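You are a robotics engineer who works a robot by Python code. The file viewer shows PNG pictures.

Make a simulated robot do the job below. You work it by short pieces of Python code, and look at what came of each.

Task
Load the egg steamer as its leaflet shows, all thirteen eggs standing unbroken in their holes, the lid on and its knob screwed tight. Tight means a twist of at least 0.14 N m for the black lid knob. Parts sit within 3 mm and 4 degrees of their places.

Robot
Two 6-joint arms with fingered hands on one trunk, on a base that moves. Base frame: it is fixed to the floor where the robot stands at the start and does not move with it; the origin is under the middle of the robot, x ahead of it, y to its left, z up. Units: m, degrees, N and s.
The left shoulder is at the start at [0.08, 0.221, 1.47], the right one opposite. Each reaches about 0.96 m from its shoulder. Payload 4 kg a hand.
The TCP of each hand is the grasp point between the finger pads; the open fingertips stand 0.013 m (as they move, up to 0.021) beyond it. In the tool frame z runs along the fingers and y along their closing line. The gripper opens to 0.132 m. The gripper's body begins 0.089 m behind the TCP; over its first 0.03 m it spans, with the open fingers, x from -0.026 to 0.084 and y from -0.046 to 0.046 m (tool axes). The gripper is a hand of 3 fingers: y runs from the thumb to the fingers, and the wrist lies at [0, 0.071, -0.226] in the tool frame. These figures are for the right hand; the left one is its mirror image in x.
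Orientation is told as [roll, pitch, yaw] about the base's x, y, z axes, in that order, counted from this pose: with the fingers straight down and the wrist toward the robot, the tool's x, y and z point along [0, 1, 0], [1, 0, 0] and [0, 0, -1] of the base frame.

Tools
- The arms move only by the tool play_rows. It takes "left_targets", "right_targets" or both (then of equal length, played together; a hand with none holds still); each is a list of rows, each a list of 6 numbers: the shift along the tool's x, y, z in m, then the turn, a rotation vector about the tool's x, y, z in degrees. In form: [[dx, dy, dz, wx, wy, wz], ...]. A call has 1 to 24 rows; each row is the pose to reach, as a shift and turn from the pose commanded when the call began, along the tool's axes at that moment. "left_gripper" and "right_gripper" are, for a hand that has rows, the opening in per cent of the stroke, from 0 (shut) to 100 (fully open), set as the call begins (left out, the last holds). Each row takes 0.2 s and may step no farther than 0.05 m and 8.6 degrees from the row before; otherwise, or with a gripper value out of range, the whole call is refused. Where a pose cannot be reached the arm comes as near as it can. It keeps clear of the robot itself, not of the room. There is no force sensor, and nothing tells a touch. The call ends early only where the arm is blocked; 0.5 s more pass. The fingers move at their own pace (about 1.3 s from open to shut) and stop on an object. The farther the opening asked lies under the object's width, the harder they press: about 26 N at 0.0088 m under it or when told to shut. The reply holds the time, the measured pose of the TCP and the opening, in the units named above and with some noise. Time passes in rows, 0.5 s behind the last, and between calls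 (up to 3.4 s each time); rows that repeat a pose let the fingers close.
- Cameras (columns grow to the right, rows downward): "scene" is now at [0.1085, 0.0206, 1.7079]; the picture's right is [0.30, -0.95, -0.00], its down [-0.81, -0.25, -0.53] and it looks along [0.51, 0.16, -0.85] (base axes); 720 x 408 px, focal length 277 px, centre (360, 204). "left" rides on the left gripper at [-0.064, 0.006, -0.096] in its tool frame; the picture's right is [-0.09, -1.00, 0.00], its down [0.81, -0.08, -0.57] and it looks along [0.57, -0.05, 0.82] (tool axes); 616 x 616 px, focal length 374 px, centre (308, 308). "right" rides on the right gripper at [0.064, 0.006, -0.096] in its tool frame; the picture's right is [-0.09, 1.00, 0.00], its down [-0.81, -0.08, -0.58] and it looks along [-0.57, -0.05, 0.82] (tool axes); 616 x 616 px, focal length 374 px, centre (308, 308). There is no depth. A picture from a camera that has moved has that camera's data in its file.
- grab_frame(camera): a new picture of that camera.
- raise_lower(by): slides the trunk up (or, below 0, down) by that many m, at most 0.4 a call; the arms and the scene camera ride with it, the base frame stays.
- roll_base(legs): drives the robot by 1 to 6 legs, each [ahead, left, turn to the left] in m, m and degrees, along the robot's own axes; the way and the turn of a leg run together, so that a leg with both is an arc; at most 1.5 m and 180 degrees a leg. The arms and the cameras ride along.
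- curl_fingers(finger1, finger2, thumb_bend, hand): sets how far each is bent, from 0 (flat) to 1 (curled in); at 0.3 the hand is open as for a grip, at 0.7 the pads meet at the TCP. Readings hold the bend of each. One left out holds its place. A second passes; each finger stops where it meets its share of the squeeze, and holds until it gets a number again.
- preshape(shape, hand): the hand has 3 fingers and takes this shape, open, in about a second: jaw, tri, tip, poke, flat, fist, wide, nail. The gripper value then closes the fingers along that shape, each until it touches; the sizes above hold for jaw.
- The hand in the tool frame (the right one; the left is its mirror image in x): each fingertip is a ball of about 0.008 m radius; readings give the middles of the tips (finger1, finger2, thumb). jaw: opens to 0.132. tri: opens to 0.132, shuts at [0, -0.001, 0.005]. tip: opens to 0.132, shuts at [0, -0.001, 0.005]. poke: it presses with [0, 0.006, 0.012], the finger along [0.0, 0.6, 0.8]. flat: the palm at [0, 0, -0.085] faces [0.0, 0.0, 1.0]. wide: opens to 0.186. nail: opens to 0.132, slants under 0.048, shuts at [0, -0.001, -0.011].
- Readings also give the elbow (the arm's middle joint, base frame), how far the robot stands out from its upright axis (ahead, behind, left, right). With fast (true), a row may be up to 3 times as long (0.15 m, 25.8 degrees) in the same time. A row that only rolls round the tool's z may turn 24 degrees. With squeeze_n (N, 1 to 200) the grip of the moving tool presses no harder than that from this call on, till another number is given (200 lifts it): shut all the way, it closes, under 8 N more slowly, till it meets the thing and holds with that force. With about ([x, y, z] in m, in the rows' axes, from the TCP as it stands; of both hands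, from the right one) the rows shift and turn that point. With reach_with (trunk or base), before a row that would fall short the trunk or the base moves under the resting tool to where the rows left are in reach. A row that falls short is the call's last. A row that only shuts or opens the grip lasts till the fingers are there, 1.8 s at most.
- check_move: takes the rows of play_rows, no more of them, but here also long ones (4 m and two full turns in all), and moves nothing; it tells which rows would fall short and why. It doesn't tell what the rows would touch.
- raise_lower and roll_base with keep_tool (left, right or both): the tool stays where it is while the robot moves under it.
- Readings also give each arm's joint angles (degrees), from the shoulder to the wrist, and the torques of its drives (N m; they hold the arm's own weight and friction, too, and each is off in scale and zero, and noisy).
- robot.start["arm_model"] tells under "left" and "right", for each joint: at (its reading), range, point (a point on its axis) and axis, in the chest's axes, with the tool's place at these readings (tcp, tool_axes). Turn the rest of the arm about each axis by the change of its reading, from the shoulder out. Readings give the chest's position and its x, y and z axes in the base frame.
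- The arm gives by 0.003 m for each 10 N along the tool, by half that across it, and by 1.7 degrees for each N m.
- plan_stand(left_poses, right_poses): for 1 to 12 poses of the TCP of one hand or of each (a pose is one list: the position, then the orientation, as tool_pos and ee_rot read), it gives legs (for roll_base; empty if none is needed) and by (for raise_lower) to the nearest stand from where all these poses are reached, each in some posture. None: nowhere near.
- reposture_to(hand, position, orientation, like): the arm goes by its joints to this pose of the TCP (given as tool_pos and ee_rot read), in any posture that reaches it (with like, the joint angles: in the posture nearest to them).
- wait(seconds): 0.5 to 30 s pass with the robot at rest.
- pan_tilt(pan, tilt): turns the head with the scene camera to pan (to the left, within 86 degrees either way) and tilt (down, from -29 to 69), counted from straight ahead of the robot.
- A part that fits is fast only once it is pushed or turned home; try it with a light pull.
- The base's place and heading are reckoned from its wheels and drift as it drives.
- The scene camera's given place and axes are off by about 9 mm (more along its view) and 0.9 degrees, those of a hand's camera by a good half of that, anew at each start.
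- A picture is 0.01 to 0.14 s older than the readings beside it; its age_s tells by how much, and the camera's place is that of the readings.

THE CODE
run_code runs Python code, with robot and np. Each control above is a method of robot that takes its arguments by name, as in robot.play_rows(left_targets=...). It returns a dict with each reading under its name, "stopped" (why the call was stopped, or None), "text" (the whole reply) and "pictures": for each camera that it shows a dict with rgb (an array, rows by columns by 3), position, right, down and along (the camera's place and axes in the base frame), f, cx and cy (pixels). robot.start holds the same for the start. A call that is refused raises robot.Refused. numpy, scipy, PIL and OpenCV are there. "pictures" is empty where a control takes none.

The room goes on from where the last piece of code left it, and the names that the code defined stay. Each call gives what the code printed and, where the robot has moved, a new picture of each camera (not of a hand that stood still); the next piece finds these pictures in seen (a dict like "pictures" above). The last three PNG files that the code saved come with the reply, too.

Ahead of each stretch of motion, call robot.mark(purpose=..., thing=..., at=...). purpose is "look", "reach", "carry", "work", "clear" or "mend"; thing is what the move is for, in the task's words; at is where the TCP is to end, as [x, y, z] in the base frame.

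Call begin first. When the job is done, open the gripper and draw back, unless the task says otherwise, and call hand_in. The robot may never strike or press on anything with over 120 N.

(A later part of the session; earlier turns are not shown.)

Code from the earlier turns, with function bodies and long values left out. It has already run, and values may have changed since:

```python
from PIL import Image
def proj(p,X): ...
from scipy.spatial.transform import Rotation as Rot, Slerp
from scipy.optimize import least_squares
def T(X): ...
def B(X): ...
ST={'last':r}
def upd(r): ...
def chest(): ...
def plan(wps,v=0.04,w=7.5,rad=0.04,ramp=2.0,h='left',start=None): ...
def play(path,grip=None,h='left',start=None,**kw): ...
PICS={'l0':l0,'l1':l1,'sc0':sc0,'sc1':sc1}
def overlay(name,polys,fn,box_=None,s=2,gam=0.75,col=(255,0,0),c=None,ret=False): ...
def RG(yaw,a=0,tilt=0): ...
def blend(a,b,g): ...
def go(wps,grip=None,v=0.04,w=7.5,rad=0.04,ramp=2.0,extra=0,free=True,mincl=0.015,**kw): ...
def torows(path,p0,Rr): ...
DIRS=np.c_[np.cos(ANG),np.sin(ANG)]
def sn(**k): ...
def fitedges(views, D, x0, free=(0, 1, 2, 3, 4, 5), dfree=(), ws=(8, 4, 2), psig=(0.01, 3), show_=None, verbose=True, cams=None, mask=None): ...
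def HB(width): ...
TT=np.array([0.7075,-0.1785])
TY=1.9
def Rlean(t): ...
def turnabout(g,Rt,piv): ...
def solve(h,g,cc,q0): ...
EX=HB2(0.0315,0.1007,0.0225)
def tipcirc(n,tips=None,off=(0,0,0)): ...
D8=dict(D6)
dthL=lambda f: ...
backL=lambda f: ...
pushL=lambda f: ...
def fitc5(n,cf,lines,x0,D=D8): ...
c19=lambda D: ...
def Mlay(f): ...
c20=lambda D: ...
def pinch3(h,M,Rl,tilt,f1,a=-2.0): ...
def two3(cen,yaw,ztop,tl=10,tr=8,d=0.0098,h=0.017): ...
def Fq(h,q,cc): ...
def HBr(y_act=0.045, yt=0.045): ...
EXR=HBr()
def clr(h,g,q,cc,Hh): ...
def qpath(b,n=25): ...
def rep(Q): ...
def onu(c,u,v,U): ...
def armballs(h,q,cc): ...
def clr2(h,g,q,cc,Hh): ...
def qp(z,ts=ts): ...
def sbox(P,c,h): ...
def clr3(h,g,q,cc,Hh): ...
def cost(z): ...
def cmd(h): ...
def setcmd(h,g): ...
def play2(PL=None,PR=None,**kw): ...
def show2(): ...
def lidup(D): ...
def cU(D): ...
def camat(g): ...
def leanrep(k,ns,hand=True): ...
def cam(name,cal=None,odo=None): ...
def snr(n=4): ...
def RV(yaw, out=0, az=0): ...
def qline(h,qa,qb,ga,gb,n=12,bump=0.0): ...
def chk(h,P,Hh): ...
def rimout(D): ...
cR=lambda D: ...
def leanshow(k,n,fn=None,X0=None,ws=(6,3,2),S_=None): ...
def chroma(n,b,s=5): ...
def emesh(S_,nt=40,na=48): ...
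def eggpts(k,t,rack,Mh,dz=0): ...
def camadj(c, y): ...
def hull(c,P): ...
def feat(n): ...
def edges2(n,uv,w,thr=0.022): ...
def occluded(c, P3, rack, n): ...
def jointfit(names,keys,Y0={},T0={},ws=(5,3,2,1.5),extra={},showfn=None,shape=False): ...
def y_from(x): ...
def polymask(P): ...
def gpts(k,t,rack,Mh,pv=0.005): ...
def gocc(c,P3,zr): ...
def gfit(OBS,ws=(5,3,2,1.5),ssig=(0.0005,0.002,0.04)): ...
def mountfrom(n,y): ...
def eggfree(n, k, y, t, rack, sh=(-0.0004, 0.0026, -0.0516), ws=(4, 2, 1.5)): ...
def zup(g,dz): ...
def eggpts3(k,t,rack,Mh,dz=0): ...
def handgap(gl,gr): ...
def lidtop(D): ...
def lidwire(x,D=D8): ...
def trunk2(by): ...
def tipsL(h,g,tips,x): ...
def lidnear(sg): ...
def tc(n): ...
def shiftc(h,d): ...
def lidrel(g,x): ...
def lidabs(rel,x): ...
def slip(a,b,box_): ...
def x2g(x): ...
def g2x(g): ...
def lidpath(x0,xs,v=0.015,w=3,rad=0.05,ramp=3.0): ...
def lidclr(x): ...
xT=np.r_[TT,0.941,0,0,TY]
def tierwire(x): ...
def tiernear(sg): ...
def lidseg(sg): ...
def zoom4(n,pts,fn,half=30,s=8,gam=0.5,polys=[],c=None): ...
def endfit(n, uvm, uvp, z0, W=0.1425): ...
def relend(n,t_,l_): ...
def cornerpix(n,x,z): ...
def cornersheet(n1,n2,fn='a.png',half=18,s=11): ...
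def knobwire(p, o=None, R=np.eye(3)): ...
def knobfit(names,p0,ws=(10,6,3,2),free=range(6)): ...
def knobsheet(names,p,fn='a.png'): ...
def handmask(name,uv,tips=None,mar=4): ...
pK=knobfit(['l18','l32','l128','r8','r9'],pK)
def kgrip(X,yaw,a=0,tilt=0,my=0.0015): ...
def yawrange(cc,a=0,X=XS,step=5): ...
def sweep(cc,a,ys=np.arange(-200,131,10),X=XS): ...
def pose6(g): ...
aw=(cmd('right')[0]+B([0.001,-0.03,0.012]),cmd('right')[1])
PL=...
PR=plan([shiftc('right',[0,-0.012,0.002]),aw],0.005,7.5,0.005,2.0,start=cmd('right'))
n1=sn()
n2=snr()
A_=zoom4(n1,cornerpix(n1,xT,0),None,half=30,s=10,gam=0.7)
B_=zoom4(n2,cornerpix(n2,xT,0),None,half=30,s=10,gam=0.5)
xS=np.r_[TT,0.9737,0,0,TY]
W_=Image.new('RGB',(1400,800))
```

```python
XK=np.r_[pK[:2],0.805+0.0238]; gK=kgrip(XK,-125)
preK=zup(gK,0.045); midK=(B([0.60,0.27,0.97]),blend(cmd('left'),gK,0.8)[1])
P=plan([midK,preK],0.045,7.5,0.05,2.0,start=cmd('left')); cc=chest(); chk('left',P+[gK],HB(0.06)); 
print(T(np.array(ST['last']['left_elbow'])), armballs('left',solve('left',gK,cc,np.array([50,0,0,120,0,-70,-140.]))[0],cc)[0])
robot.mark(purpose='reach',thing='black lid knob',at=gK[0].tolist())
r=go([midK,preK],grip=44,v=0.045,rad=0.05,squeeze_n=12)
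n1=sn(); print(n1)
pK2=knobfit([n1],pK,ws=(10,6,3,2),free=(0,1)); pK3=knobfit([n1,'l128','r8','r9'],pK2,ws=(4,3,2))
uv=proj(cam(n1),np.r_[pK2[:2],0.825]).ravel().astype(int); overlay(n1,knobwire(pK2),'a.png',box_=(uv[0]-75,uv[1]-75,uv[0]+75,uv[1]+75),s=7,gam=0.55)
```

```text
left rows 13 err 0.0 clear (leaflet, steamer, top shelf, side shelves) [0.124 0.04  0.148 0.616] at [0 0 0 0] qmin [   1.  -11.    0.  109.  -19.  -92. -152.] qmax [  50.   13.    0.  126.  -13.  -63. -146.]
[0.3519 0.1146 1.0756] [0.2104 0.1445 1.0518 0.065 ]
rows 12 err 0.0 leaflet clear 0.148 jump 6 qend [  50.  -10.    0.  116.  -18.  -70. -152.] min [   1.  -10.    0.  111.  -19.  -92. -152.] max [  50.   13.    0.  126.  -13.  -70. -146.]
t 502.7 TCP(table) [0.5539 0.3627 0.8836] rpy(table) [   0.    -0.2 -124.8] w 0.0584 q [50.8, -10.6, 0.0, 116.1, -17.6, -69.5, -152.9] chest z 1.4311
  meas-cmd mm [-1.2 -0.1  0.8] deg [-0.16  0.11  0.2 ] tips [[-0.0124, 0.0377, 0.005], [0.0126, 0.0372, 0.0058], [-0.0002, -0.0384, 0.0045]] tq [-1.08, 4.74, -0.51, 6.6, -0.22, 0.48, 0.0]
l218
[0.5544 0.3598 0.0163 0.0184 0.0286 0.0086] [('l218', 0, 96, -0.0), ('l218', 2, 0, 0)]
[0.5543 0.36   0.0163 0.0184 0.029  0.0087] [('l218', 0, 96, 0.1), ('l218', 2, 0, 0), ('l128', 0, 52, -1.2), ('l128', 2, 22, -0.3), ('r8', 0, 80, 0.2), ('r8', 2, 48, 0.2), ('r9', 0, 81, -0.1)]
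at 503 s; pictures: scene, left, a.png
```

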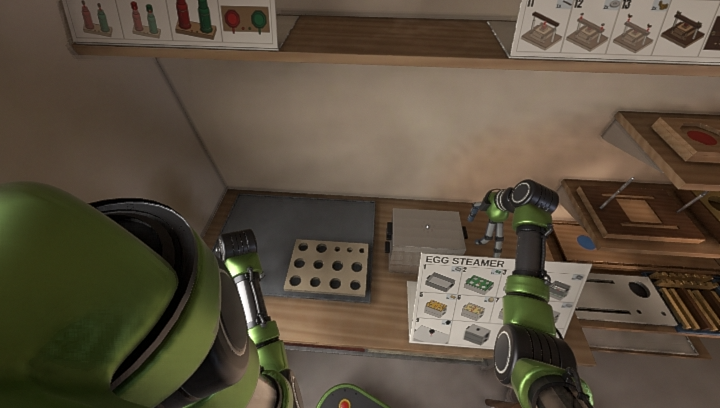

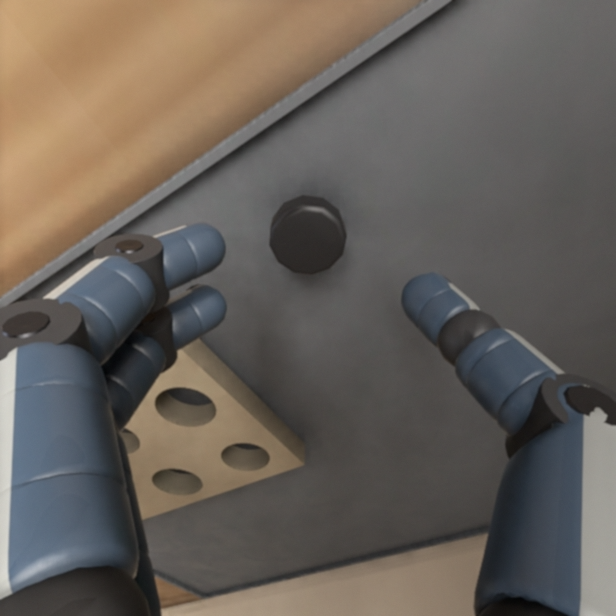

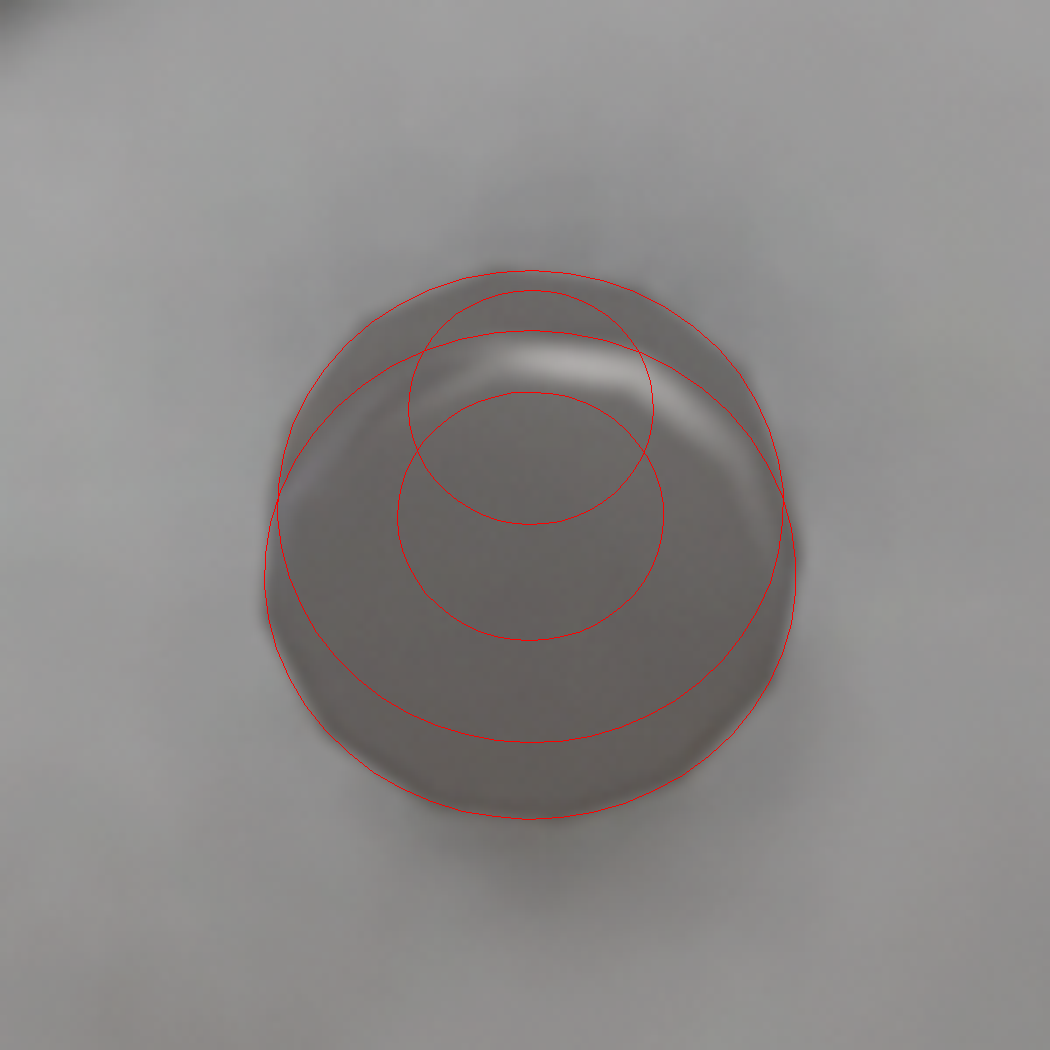

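```python
pK=np.r_[0.5544,0.3599,pK3[2:]]; XK=np.r_[pK[:2],0.805+0.0238]; gK=kgrip(XK+[0.0006,0,0.0005],-125)
r=go([gK],v=0.014,free=False)
n1=sn(); print(n1)
pK2=knobfit([n1],pK,ws=(8,4,2),free=(0,1)); tp,tR=PICS[n1]['tool']; print('knob head middle in the tool frame',(tR.T@(B(np.r_[pK2[:2],XK[2]])-tp)*1000).round(1))
overlay(n1,knobwire(pK2)+tipcirc(n1,off=np.array([-0.001,0,0.004])),'a.png',box_=(160,190,460,370),s=4.5,gam=0.55)
```

```text
rows 6 err 0.0 leaflet clear 0.354 jump 2 qend [  49.  -11.    0.  110.  -20.  -63. -149.] min [  49.  -11.    0.  110.  -20.  -70. -152.] max [  50.  -10.    0.  116.  -18.  -63. -149.]
t 504.4 TCP(table) [0.555  0.3635 0.8385] rpy(table) [  -0.1   -0.1 -124.8] w 0.0584 q [50.2, -11.2, 0.0, 109.0, -19.0, -62.3, -149.8] chest z 1.4311
  meas-cmd mm [-1.2  2.6  0.2] deg [-0.02  0.14  0.2 ] tips [[-0.0124, 0.0377, 0.005], [0.0126, 0.0372, 0.0058], [-0.0002, -0.0384, 0.0045]] tq [-0.06, 4.74, -0.35, 6.49, -0.17, 0.48, 0.03]
l219
[0.5549 0.3605 0.0163 0.0184 0.029  0.0087] [('l219', 0, 85, -0.1), ('l219', 2, 9, 0.1)]
knob head middle in the tool frame [0.6 1.9 9.4]
at 504 s; pictures: scene, left, a.png
```

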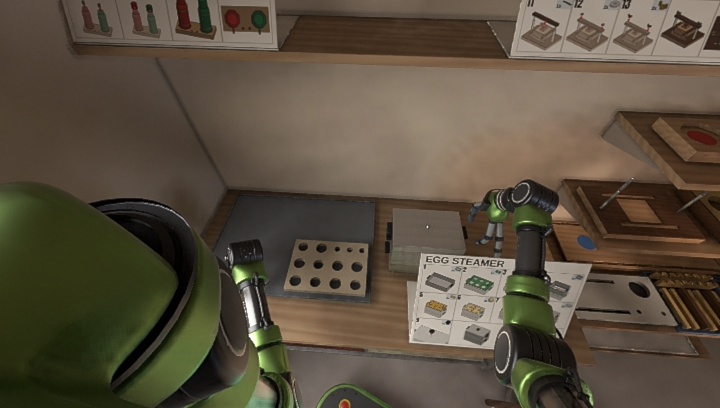

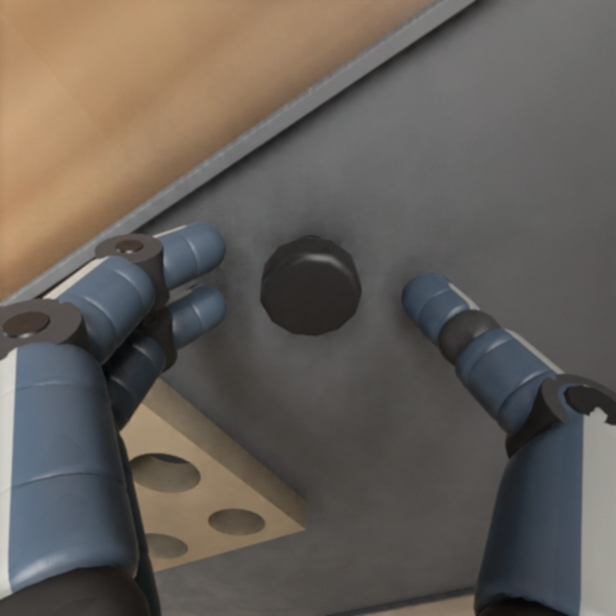

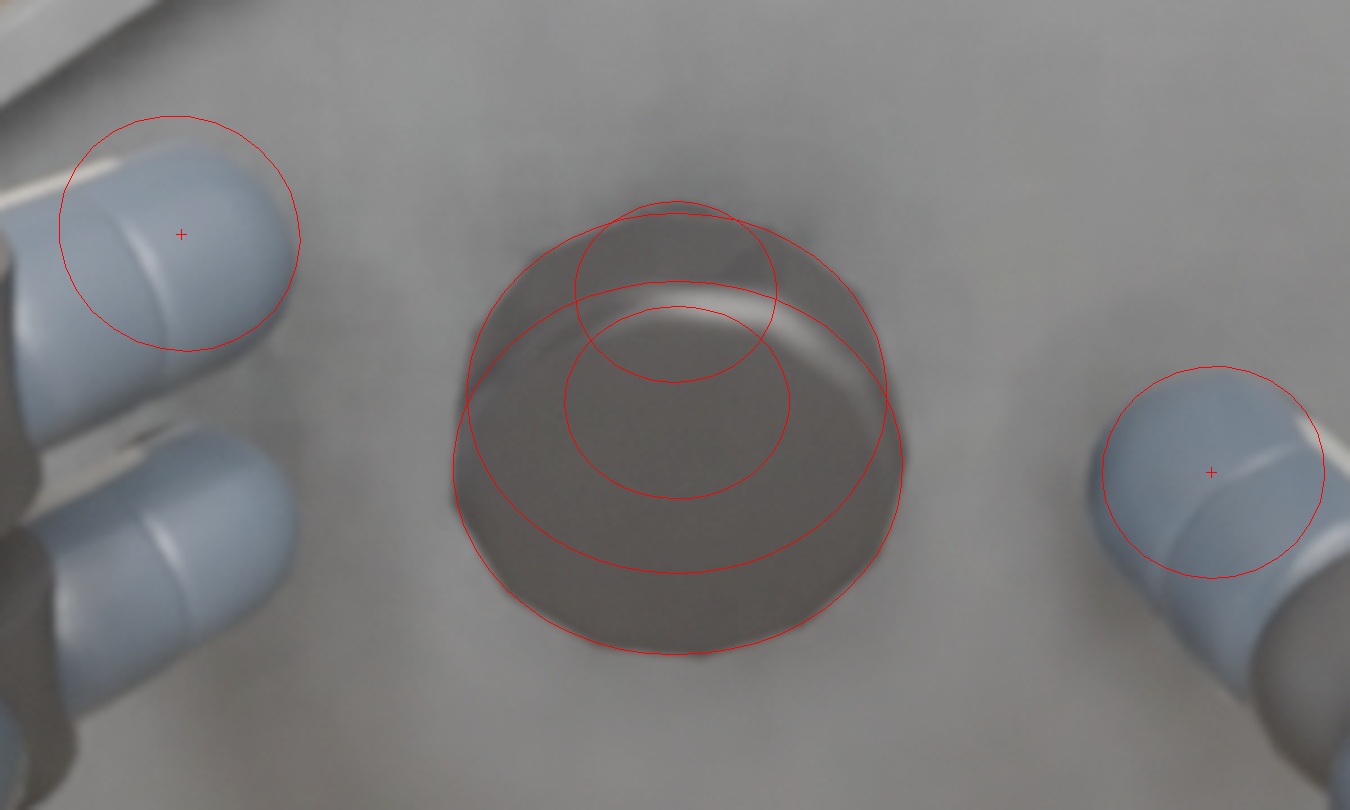

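```python
g=zup(ST['cmd'],-0.0012); r=play([g]*7,0,start=ST['cmd'],squeeze_n=7); show2()
n1=sn(free=False); print(n1)
pK2=knobfit([n1],pK,ws=(8,4,2),free=(0,1)); tp,tR=PICS[n1]['tool']; print('knob head middle in the tool frame',(tR.T@(B(np.r_[pK2[:2],XK[2]])-tp)*1000).round(1))
overlay(n1,knobwire(pK2)+tipcirc(n1,off=np.array([-0.001,0,0.004])),'a.png',box_=(160,190,460,370),s=4.5,gam=0.55)
```

```text
t 506.2 TCP(table) [0.5556 0.3616 0.8369] rpy(table) [  -0.1   -0.1 -124.8] w 0.0258 q [50.2, -11.2, 0.0, 108.8, -19.1, -62.2, -149.7] chest z 1.431
l [0.5556 0.3616 0.8369] m-c [-0.7  0.7 -0.2] [-0.   0.1  0.2] q [  50  -11    0  109  -19  -62 -150] tq [-0.83, 5.04, -0.28, 6.88, -0.18, 0.41, -0.01] w 0.0258 [0.62, 0.61, 0.63] [[-0.0121, 0.0206, 0.0055], [0.0123, 0.0217, 0.005], [0.0002, -0.0214, 0.0044]]
r [ 0.714  -0.3307  0.9771] m-c [ 0.9  0.7 -0.9] [ 0.   0.  -0.2] q [-10  36   0  70  23 -72 158] tq [-1.33, 28.12, 0.72, 7.61, 0.11, 0.45, 0.07] w 0.1349 [0.04, 0.53, 0.46] [[0.0118, 0.0998, -0.0102], [-0.0116, 0.0361, 0.0069], [0.0, -0.0491, 0.0037]]
t 506.2 chest [0.0892, -0.0064, 1.431]
l220
[0.554  0.3586 0.0163 0.0184 0.029  0.0087] [('l220', 0, 39, 0.0), ('l220', 2, 9, -0.1)]
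knob head middle in the tool frame [0.6 3.1 8.1]
at 506 s; pictures: scene, left, a.png
```

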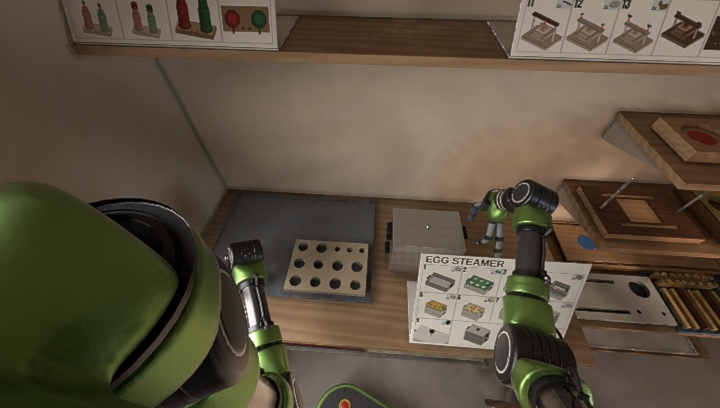

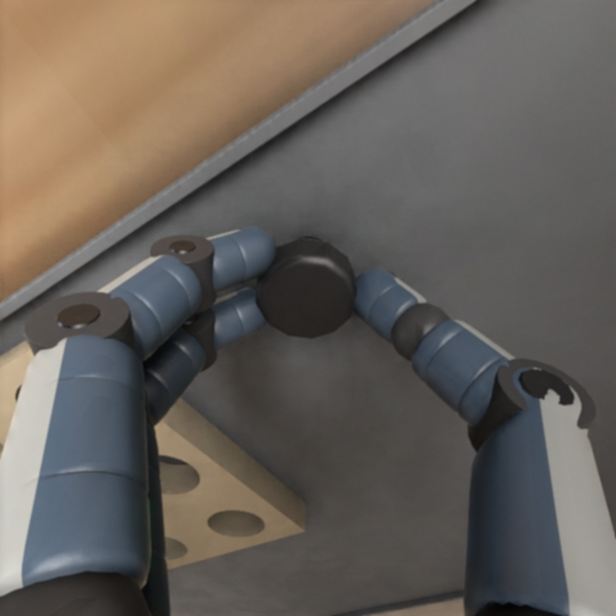

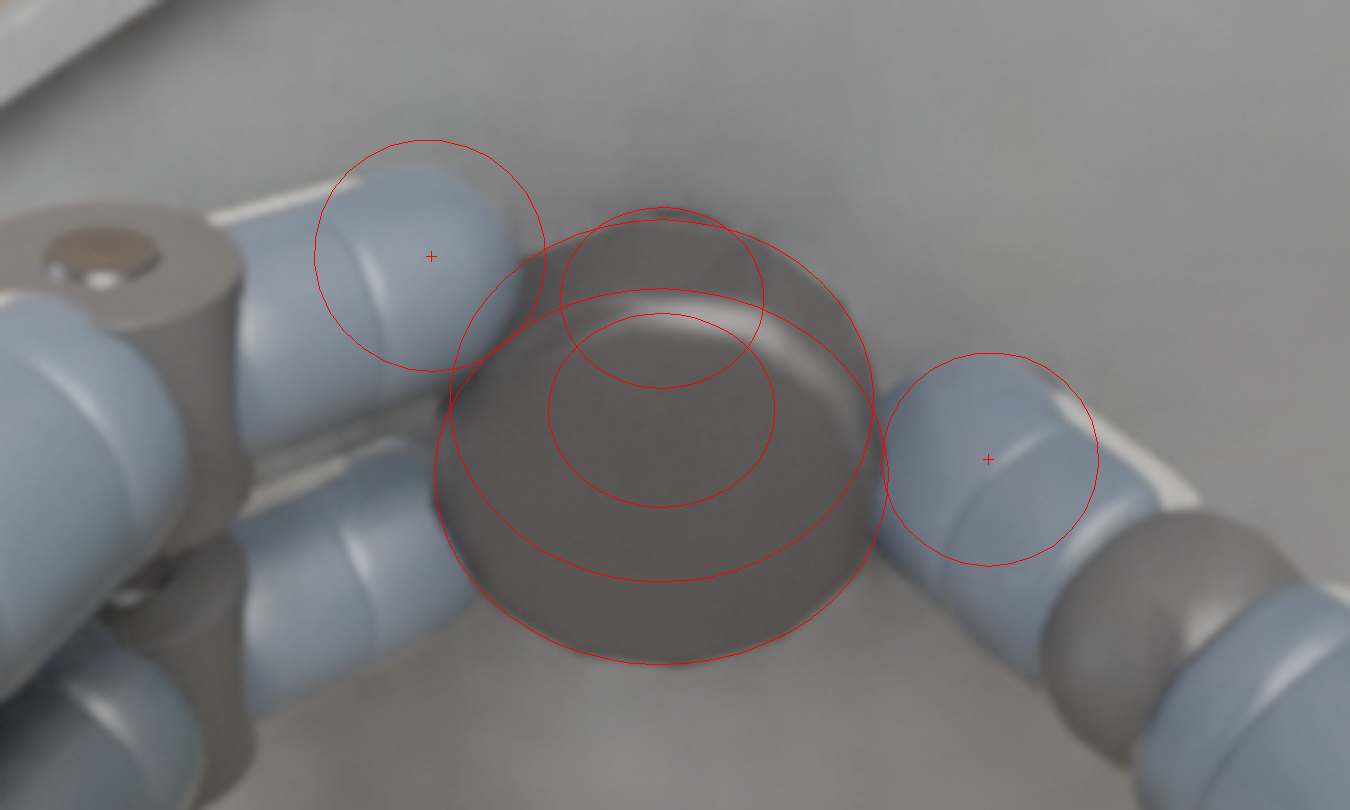

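```python
c_now=chest(); cc=(c_now[0]+[0,0,0.12],c_now[1]); chk('right',[cmd('right')],EXR)
KIN=np.array([0.0006,0.0031,0.0081])          # knob head middle in the tool frame
def kpose(X,yaw,Rk=np.eye(3),kin=None):
    R=RG(yaw,0,0)@Rk; return B(X)-R@(KIN if kin is None else kin),R
hov=kpose(np.r_[TT,0.9742+0.012+0.006+0.0238],-100); q=solve('left',hov,cc,np.array([-20,37,0,60,-39,-110,-77.]))
print(q,handgap(hov,cmd('right')))
robot.mark(purpose='carry',thing='black lid knob',at=kpose(np.r_[TT,0.9742+0.005+0.0238],-100)[0].tolist())
r=upd(robot.raise_lower(by=0.12,keep_tool='right')); ST['cmd']=zup(ST['cmd'],0.12); show2()
n1=sn(); overlay(n1,[],'a.png',box_=(220,200,400,360),s=6,gam=0.55)
```

```text
right rows 1 err 0.0 clear (leaflet, steamer, top shelf, side shelves) [0.041 0.015 0.17  0.227] at [0 0 0 0] qmin [ -9.  37.   0.  47.  28. -54. 147.] qmax [ -9.  37.   0.  47.  28. -54. 147.]
(array([ -19.8508,   39.311 ,    0.    ,   51.8452,  -35.8704, -110.7848,  -65.4173]), 9.330489604596046e-14, np.float64(0.10264804055035186)) 0.042886367212900726
l [0.5557 0.3615 0.9573] m-c [-0.6  0.6  0.2] [-0.   0.1  0.2] q [  50  -11    0  109  -19  -62 -150] tq [-0.73, 5.7, -0.26, 6.56, -0.21, 0.31, -0.04] w 0.026 [0.62, 0.61, 0.63] [[-0.0121, 0.0206, 0.0055], [0.0122, 0.0237, 0.0051], [0.0002, -0.0214, 0.0044]]
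r [ 0.714  -0.3315  0.977 ] m-c [ 0.9 -0.1 -1. ] [ 0.   0.  -0.2] q [-10  36   0  48  27 -54 148] tq [-1.85, 28.82, 0.59, 6.91, 0.14, 0.49, 0.07] w 0.1349 [0.04, 0.53, 0.46] [[0.0118, 0.0998, -0.0102], [-0.0116, 0.0361, 0.0069], [0.0, -0.0491, 0.0037]]
t 508.7 chest [0.0891, -0.0061, 1.552]
at 509 s; pictures: scene, left, a.png
```

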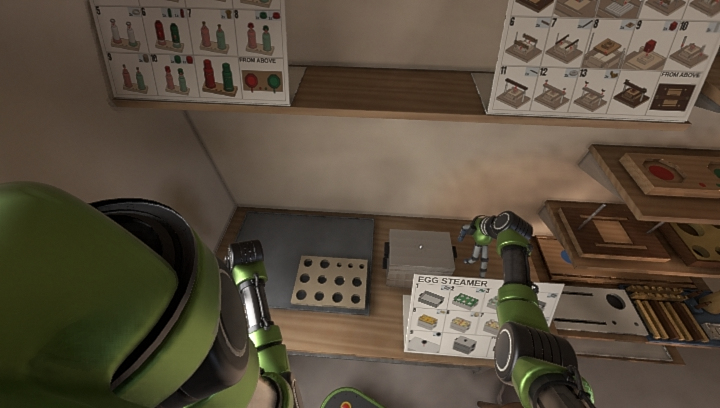

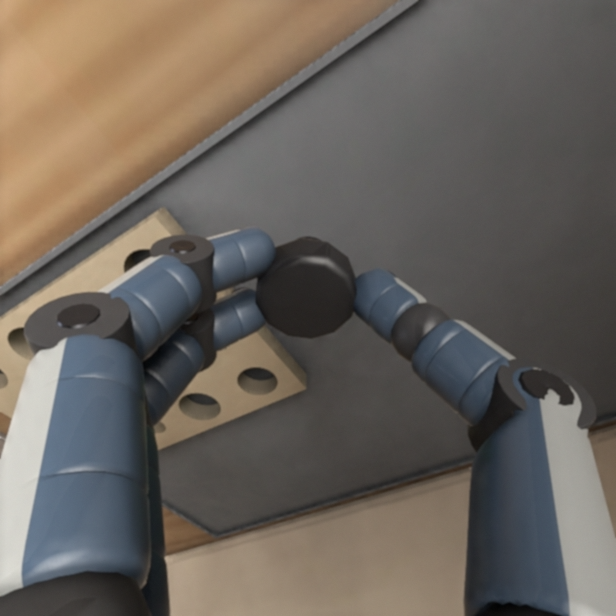

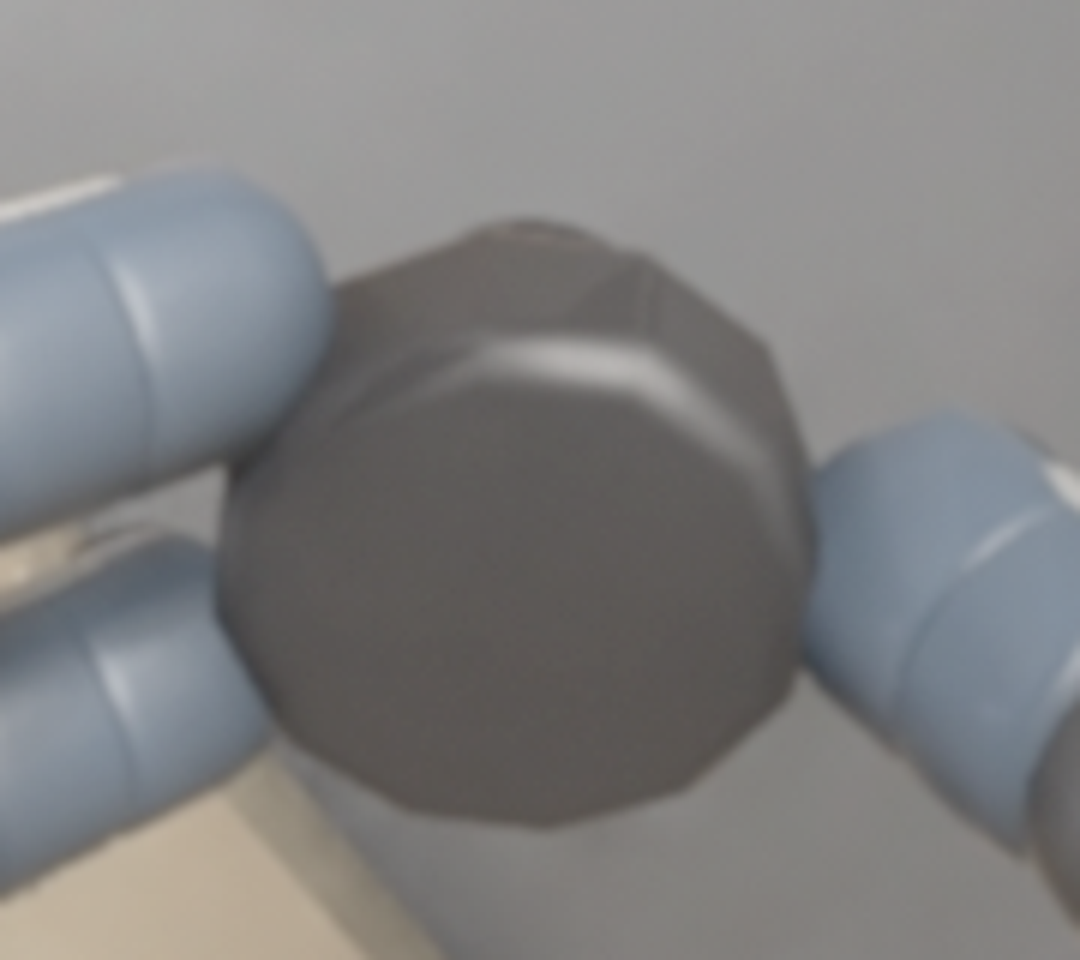

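```python
ZLID=0.9742
hov=kpose(np.r_[TT,ZLID+0.012+0.008+0.0238],-100)
w1=(B([0.615,0.17,1.035]),RG(-118)); w2=(B([0.70,-0.145,1.045]),RG(-101))
P=plan([w1,w2,hov],0.04,7.5,0.04,2.5,start=cmd('left')); cc=chest(); chk('left',P,HB(0.027)); print(min(handgap(g,cmd('right')) for g in P),[round(T(g[0])[2],3) for g in P])
print(robot.check_move(left_targets=torows(P,*cmd('left')))['text'][:200])
r=go([w1,w2,hov],grip=0,v=0.04,ramp=2.5,squeeze_n=15); show2()
n1=sn(); n2=snr(); print(n1,n2)
overlay(n1,[],'a.png',box_=(220,190,400,350),s=6,gam=0.55); overlay(n2,[],'b.png',box_=(200,470,360,616),s=7,gam=0.5)
```

```text
left rows 17 err 0.6 clear (leaflet, steamer, top shelf, side shelves) [0.08  0.055 0.1   0.363] at [16 16 13 16] qmin [ -20.  -11.    0.   52.  -43. -115. -147.] qmax [ 48.  39.   0. 116. -21. -64. -65.]
0.04354199084022244 [np.float64(0.96), np.float64(0.969), np.float64(0.982), np.float64(0.997), np.float64(1.011), np.float64(1.025), np.float64(1.034), np.float64(1.037), np.float64(1.038), np.float64(1.039), np.float64(1.04), np.float64(1.042), np.float64(1.043), np.float64(1.044), np.float64(1.041), np.float64(1.03), np.float64(1.026)]
every row is in reach
left fingertips at the last pose, as now bent (base frame): [[0.709, -0.107, 1.02], [0.733, -0.11, 1.02], [0.723, -0.066, 1.021]]
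rows 17 err 0.6 leaflet clear 0.101 jump 10 qend [ -20.   39.    0.   52.  -36. -111.  -65.] min [ -20.  -11.    0.   52.  -43. -115. -147.] max [ 48.  39.   0. 116. -21. -64. -65.]
t 513.4 TCP(table) [ 0.7047 -0.1745  1.0249] rpy(table) [  -0.1    0.  -100.3] w 0.0255 q [-19.9, 37.6, 0.0, 54.6, -36.0, -111.4, -66.2] chest z 1.5514
  meas-cmd mm [-2.8  0.9 -1.2] deg [ 0.02  0.1  -0.3 ] tips [[-0.0113, 0.02, 0.0046], [0.0125, 0.022, 0.0049], [-0.0003, -0.019, 0.003]] tq [-0.2, 19.6, -0.53, 5.94, -0.38, -0.2, -0.08]
l [ 0.7047 -0.1745  1.0249] m-c [-2.1  0.6 -0.9] [ 0.   0.1 -0.2] q [ -20   38    0   55  -36 -111  -66] tq [-0.2, 19.6, -0.53, 5.94, -0.38, -0.2, -0.08] w 0.0255 [0.63, 0.62, 0.63] [[-0.0113, 0.02, 0.0046], [0.0125, 0.022, 0.0049], [-0.0003, -0.019, 0.003]]
r [ 0.7132 -0.3325  0.977 ] m-c [ 0.  -1.1 -1. ] [ 0.   0.  -0.2] q [-10  36   0  49  27 -54 148] tq [-1.48, 28.02, 0.63, 7.23, 0.12, 0.39, 0.11] w 0.1349 [0.04, 0.53, 0.46] [[0.0118, 0.0998, -0.0102], [-0.0116, 0.0361, 0.0069], [0.0, -0.0491, 0.0037]]
t 513.4 chest [0.0911, -0.0076, 1.5514]
l222 r21
at 513 s; pictures: scene, left, a.png, b.png
```

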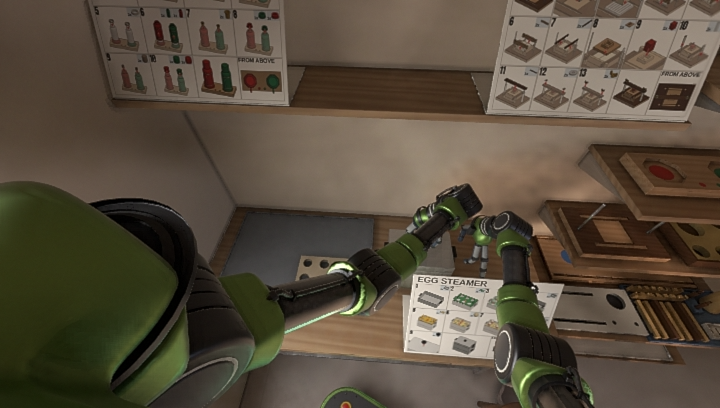

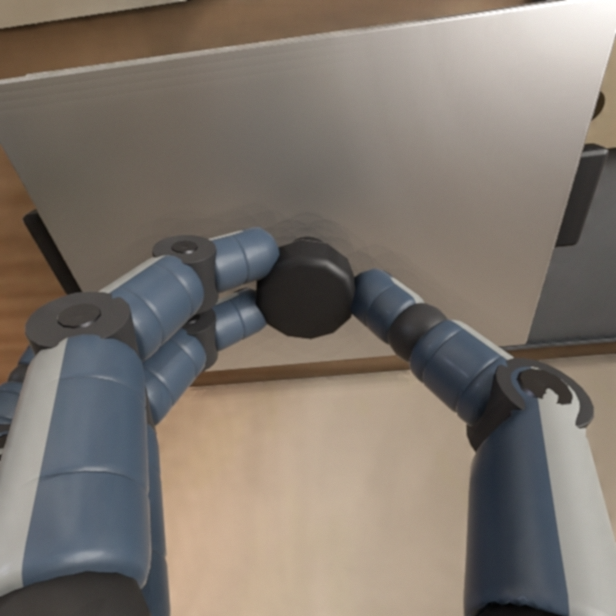

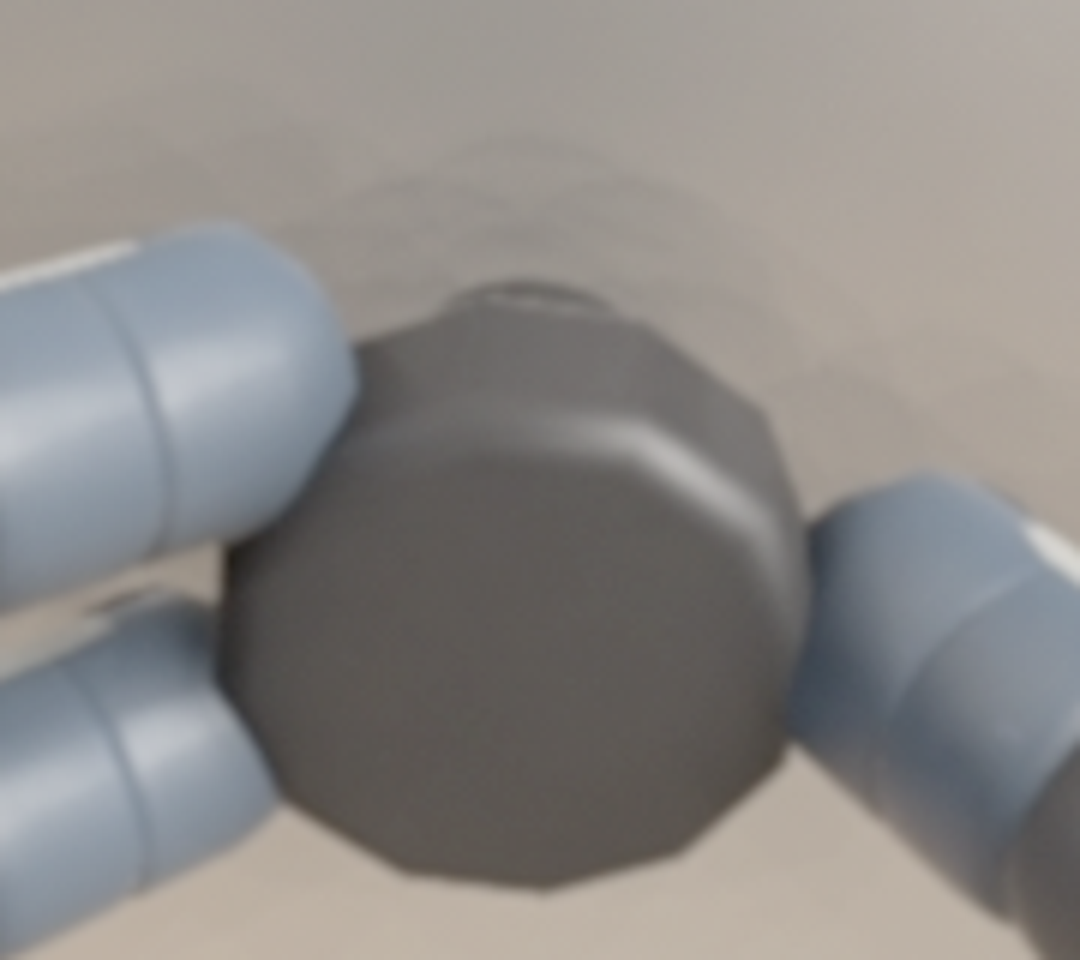

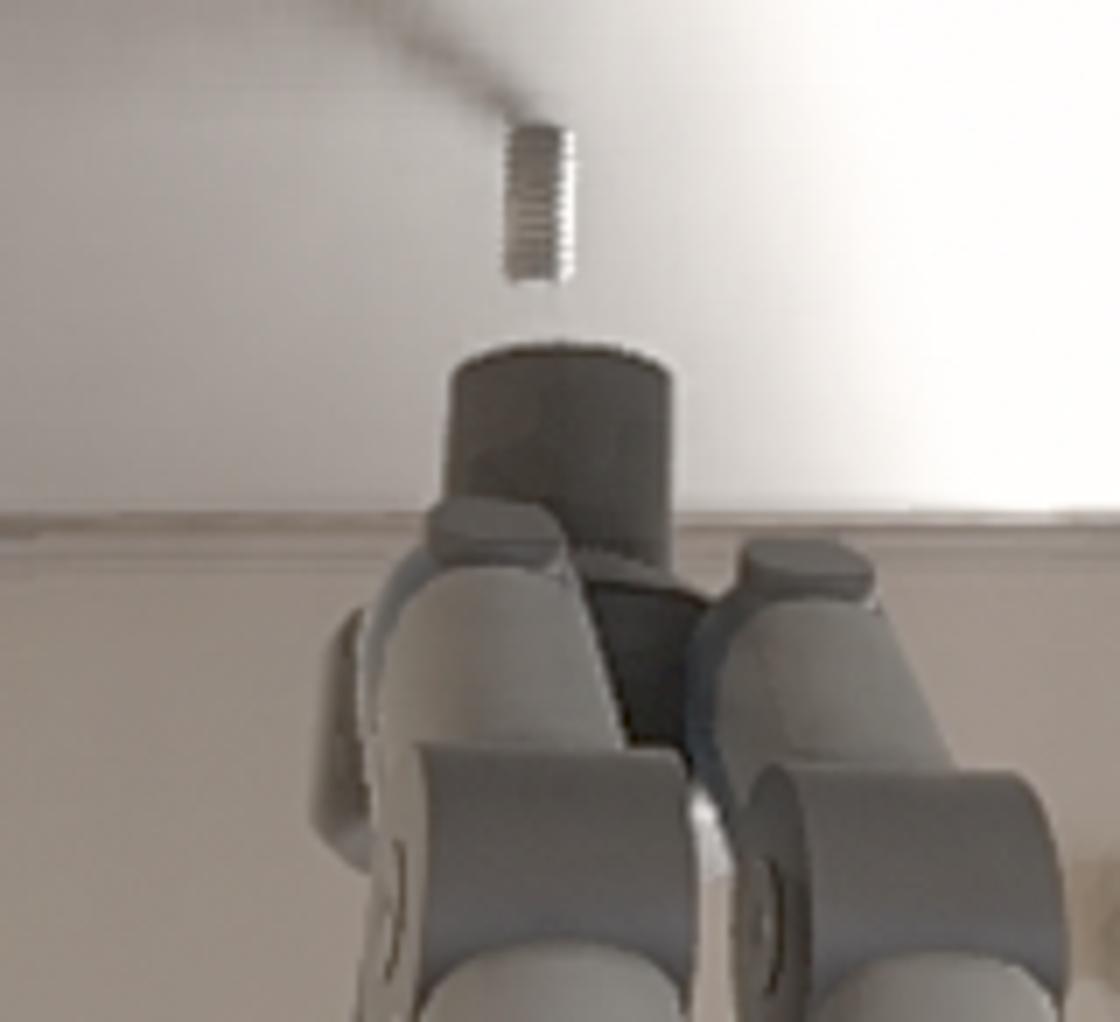

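```python
xS=np.r_[TT,ZLID,0,0,TY]
xl,_=fitedges([(n1,lidtop)],D8,xS,free=(0,1,2,5),ws=(10,5,2),show_='a.png')
def knobpose(n,z0,ws=(6,3,2),tilt=(0,0),rk=None):
    # head silhouette: free position of the head's middle
    c=cam(n); z=np.array(z0,float); Rk=Rlean(tilt); p=pK if rk is None else rk
    def W(z): return knobwire(p,o=z-Rk@[0,0,0.0238],R=Rk)
    for w in ws:
        uv,hh,_=hull(c,np.vstack(W(z)[:2])); h,g=edges2(n,uv,w); us,hs,_=hull(c,np.vstack(W(z)[2:])); g&=~((uv@DIRS.T)<hs+1.5).all(1)&~handmask(n,uv,mar=0)
        z=least_squares(lambda z:np.r_[(proj(c,np.vstack(W(z)[:2]))@DIRS[g].T).max(0)-h[g],(z[2]-z0[2])/0.0003],z,x_scale=1e-3,loss='cauchy',f_scale=0.7).x
    return z,W(z),int(g.sum())
tp,tR=PICS[n1]['tool']; zk,Wk,ng=knobpose(n1,T(tp+tR@KIN)); print(zk.round(4),ng,'in tool',(tR.T@(B(zk)-tp)*1000).round(1),'knob - lid centre',((zk-xl[:3])*1000).round(1))
overlay(n1,Wk,'b.png',box_=(220,190,400,350),s=6,gam=0.55)
a=np.linspace(0,2*np.pi,25); stud=[np.c_[0.0027*np.cos(a),0.0027*np.sin(a),0*a+z]+xl[:3] for z in(0,0.012)]
overlay(n2,Wk+stud,'c.png',box_=(230,470,330,600),s=9,gam=0.5)
```

```text
pose [ 0.7084 -0.1786  0.9756] [0.   0.   1.88] {} sd [0.0001 0.0001 0.0001 0.1488]
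    [(19, 0.3), (11, 0.6), (12, -0.6), (22, -0.2)]
[ 0.7066 -0.178   1.0169] 44 in tool [1.1 3.3 8.2] knob - lid centre [-1.8  0.5 41.3]
at 513 s; pictures: a.png, b.png, c.png
```

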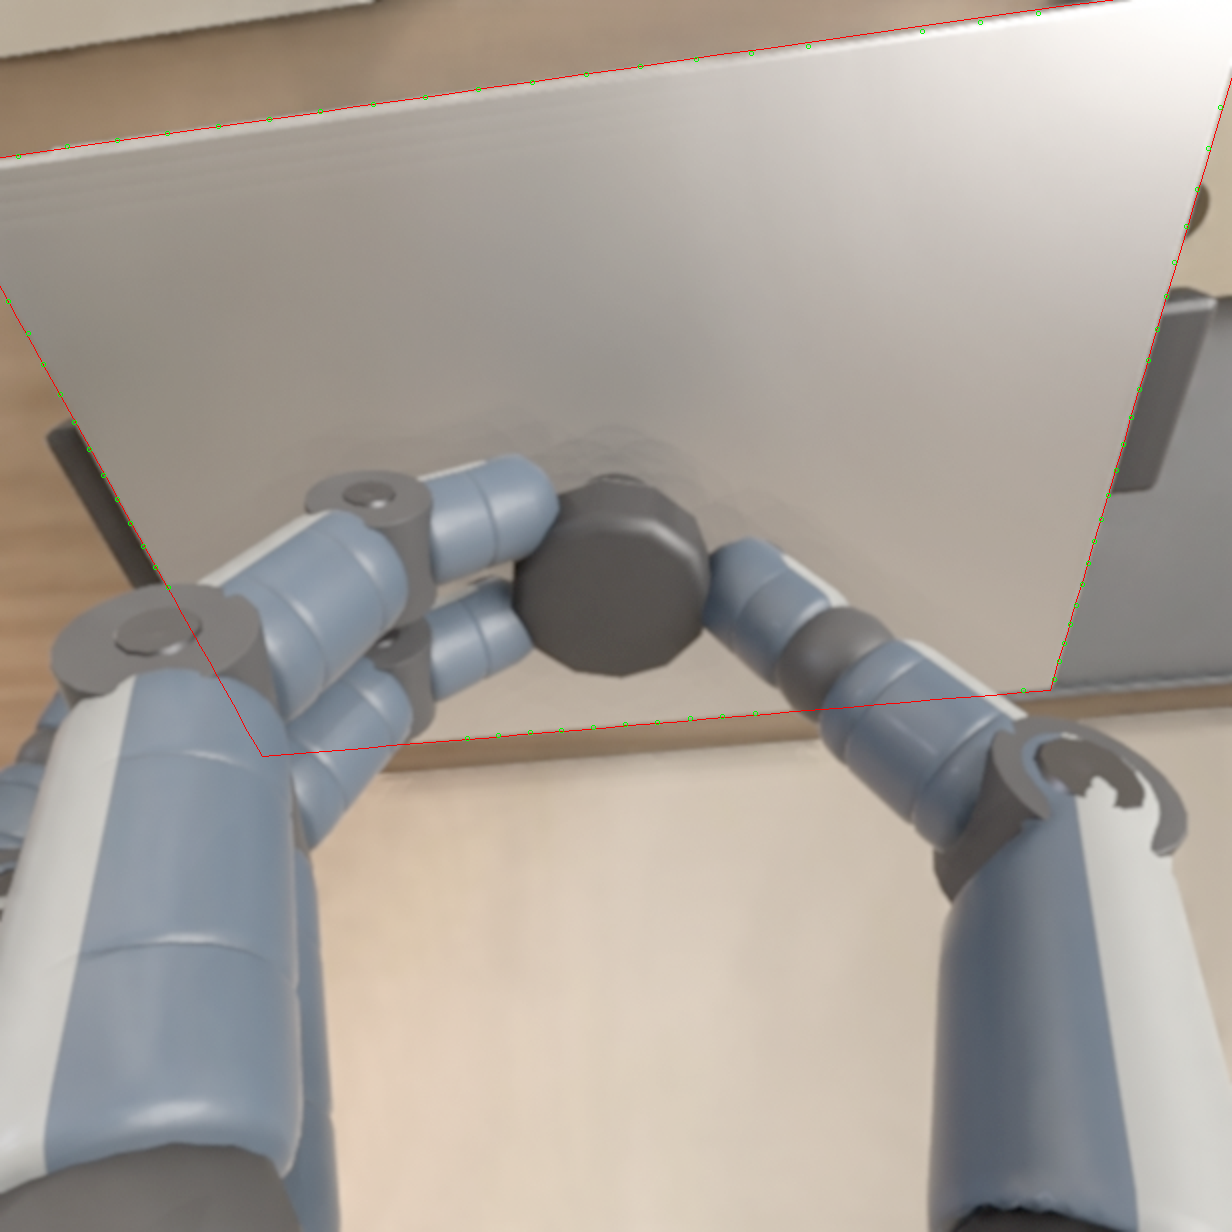

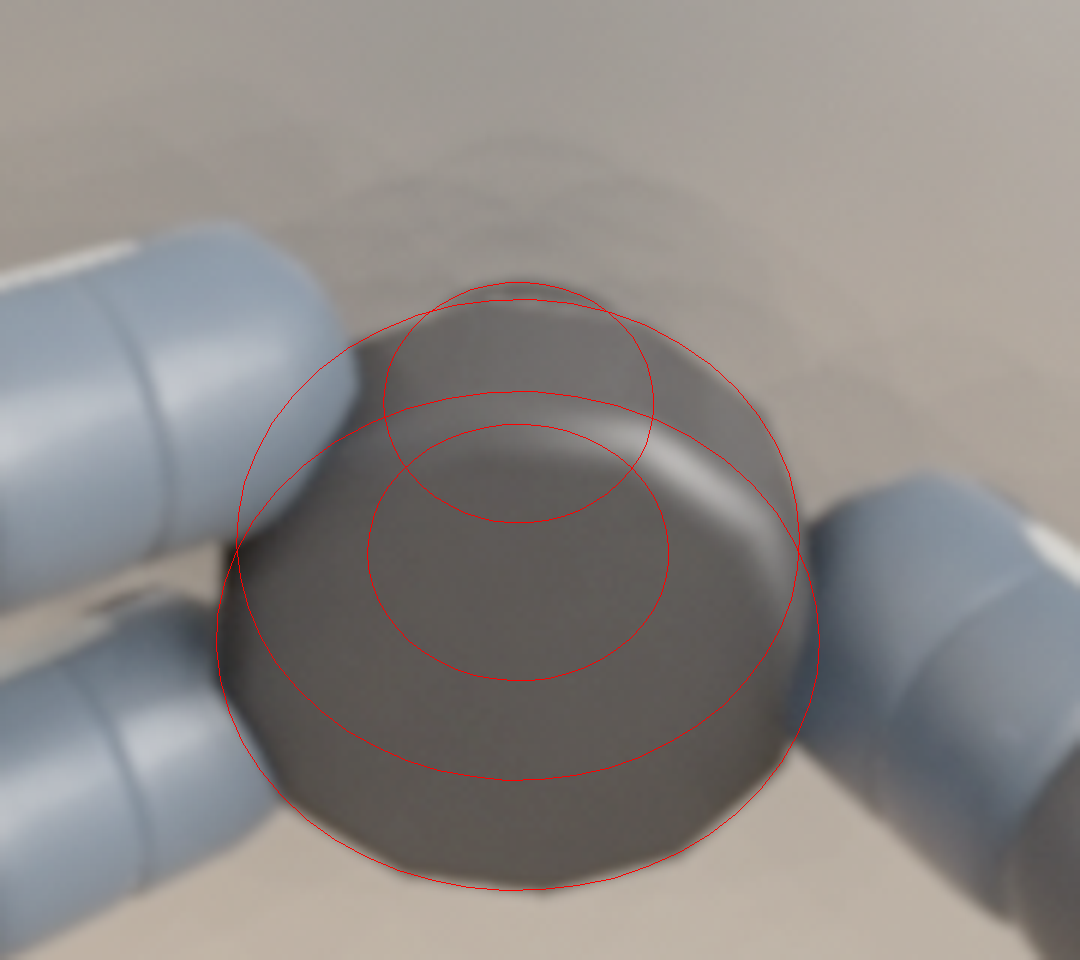

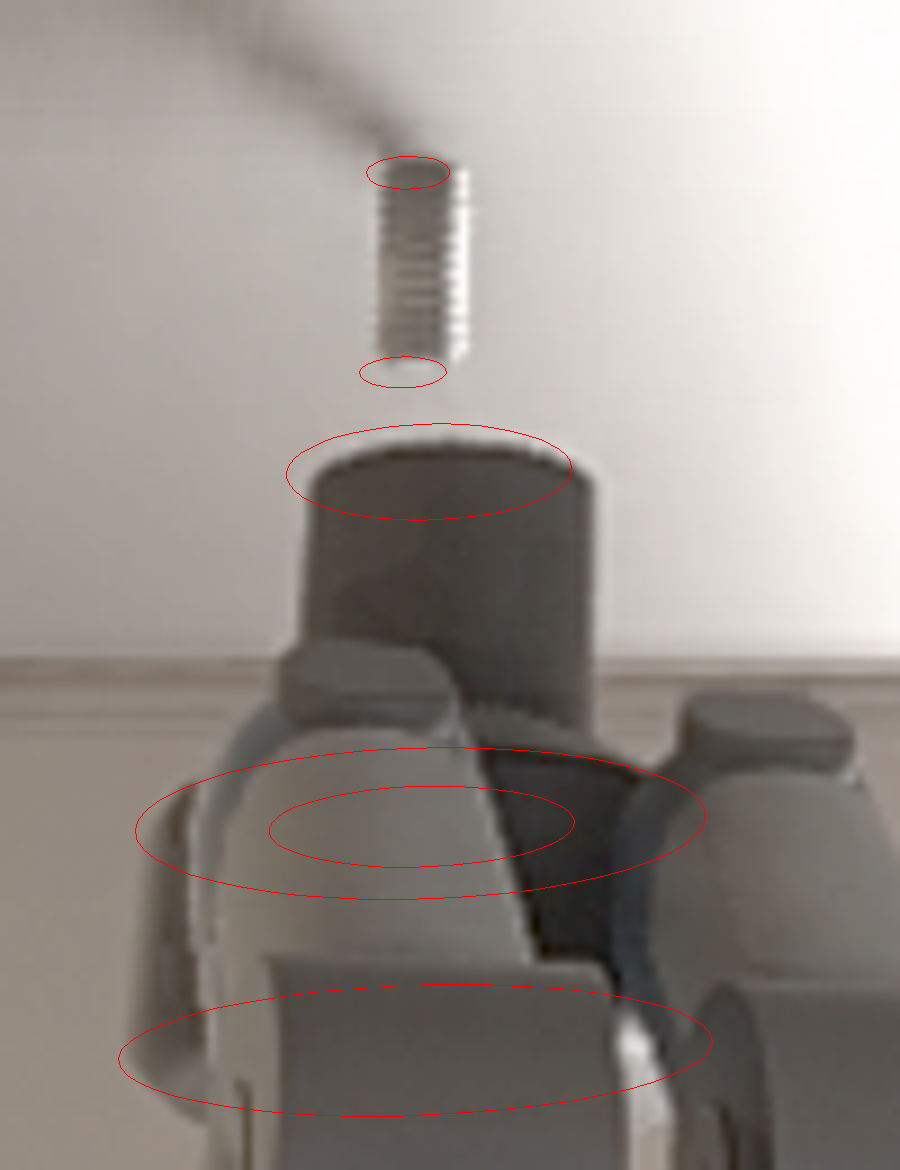

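```python
KIN=np.array([0.0011,0.0034,0.0082]); c0=ST['cmd']; foot=T(c0[0]+c0[1]@KIN)-[0,0,0.0238]
g=turnabout(c0,Rot.from_euler('x',-1.6,degrees=True).as_matrix(),foot); g=(g[0]+B([0.0017,-0.0009,-0.0045]),g[1])
r=go([g],v=0.002,free=False)
def sideview(n,fn,box_=(245,478,315,560),s=12,polys=[]): overlay(n,polys,fn,box_=box_,s=s,gam=0.5)
n1=sn(free=False); n2=snr(); print(n1,n2)
xl,_=fitedges([(n1,lidtop)],D8,xl,free=(0,1,2,5),ws=(8,4,2))
tp,tR=PICS[n1]['tool']; zk,Wk,ng=knobpose(n1,T(tp+tR@KIN),tilt=(0,-0.4)); print(zk.round(4),ng,'in tool',(tR.T@(B(zk)-tp)*1000).round(1),'knob - lid centre',((zk-xl[:3])*1000).round(1))
stud=[np.c_[0.0027*np.cos(a),0.0027*np.sin(a),0*a+z]+xl[:3] for z in(0,0.012)]
overlay(n1,Wk[2:3]+stud[:1],'b.png',box_=(270,220,350,270),s=12,gam=0.55); sideview(n2,'c.png')
```

```text
rows 5 err 0.0 leaflet clear 0.102 jump 1 qend [ -19.   38.    0.   54.  -35. -110.  -66.] min [ -20.   38.    0.   53.  -36. -111.  -66.] max [ -19.   39.    0.   54.  -35. -110.  -66.]
t 514.8 TCP(table) [ 0.7072 -0.1736  1.0216] rpy(table) [   0.2   -1.3 -100.2] w 0.0256 q [-19.3, 36.9, 0.0, 55.3, -34.9, -110.4, -66.1] chest z 1.5514
  meas-cmd mm [-1.2  1.6  0.4] deg [ 0.28  0.01 -0.12] tips [[-0.0113, 0.02, 0.0046], [0.0125, 0.022, 0.0049], [-0.0003, -0.019, 0.003]] tq [-0.55, 18.49, -0.55, 6.02, -0.3, -0.16, -0.01]
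l223 r22
pose [ 0.7083 -0.1786  0.9763] [0.   0.   1.93] {} sd [0.0001 0.0001 0.0001 0.0875]
    [(14, 0.1), (11, 0.8), (11, -0.6), (19, -0.1)]
[ 0.7083 -0.1774  1.0132] 46 in tool [1.3 3.3 8.5] knob - lid centre [-0.   1.2 36.9]
at 515 s; pictures: scene, left, b.png, c.png
```

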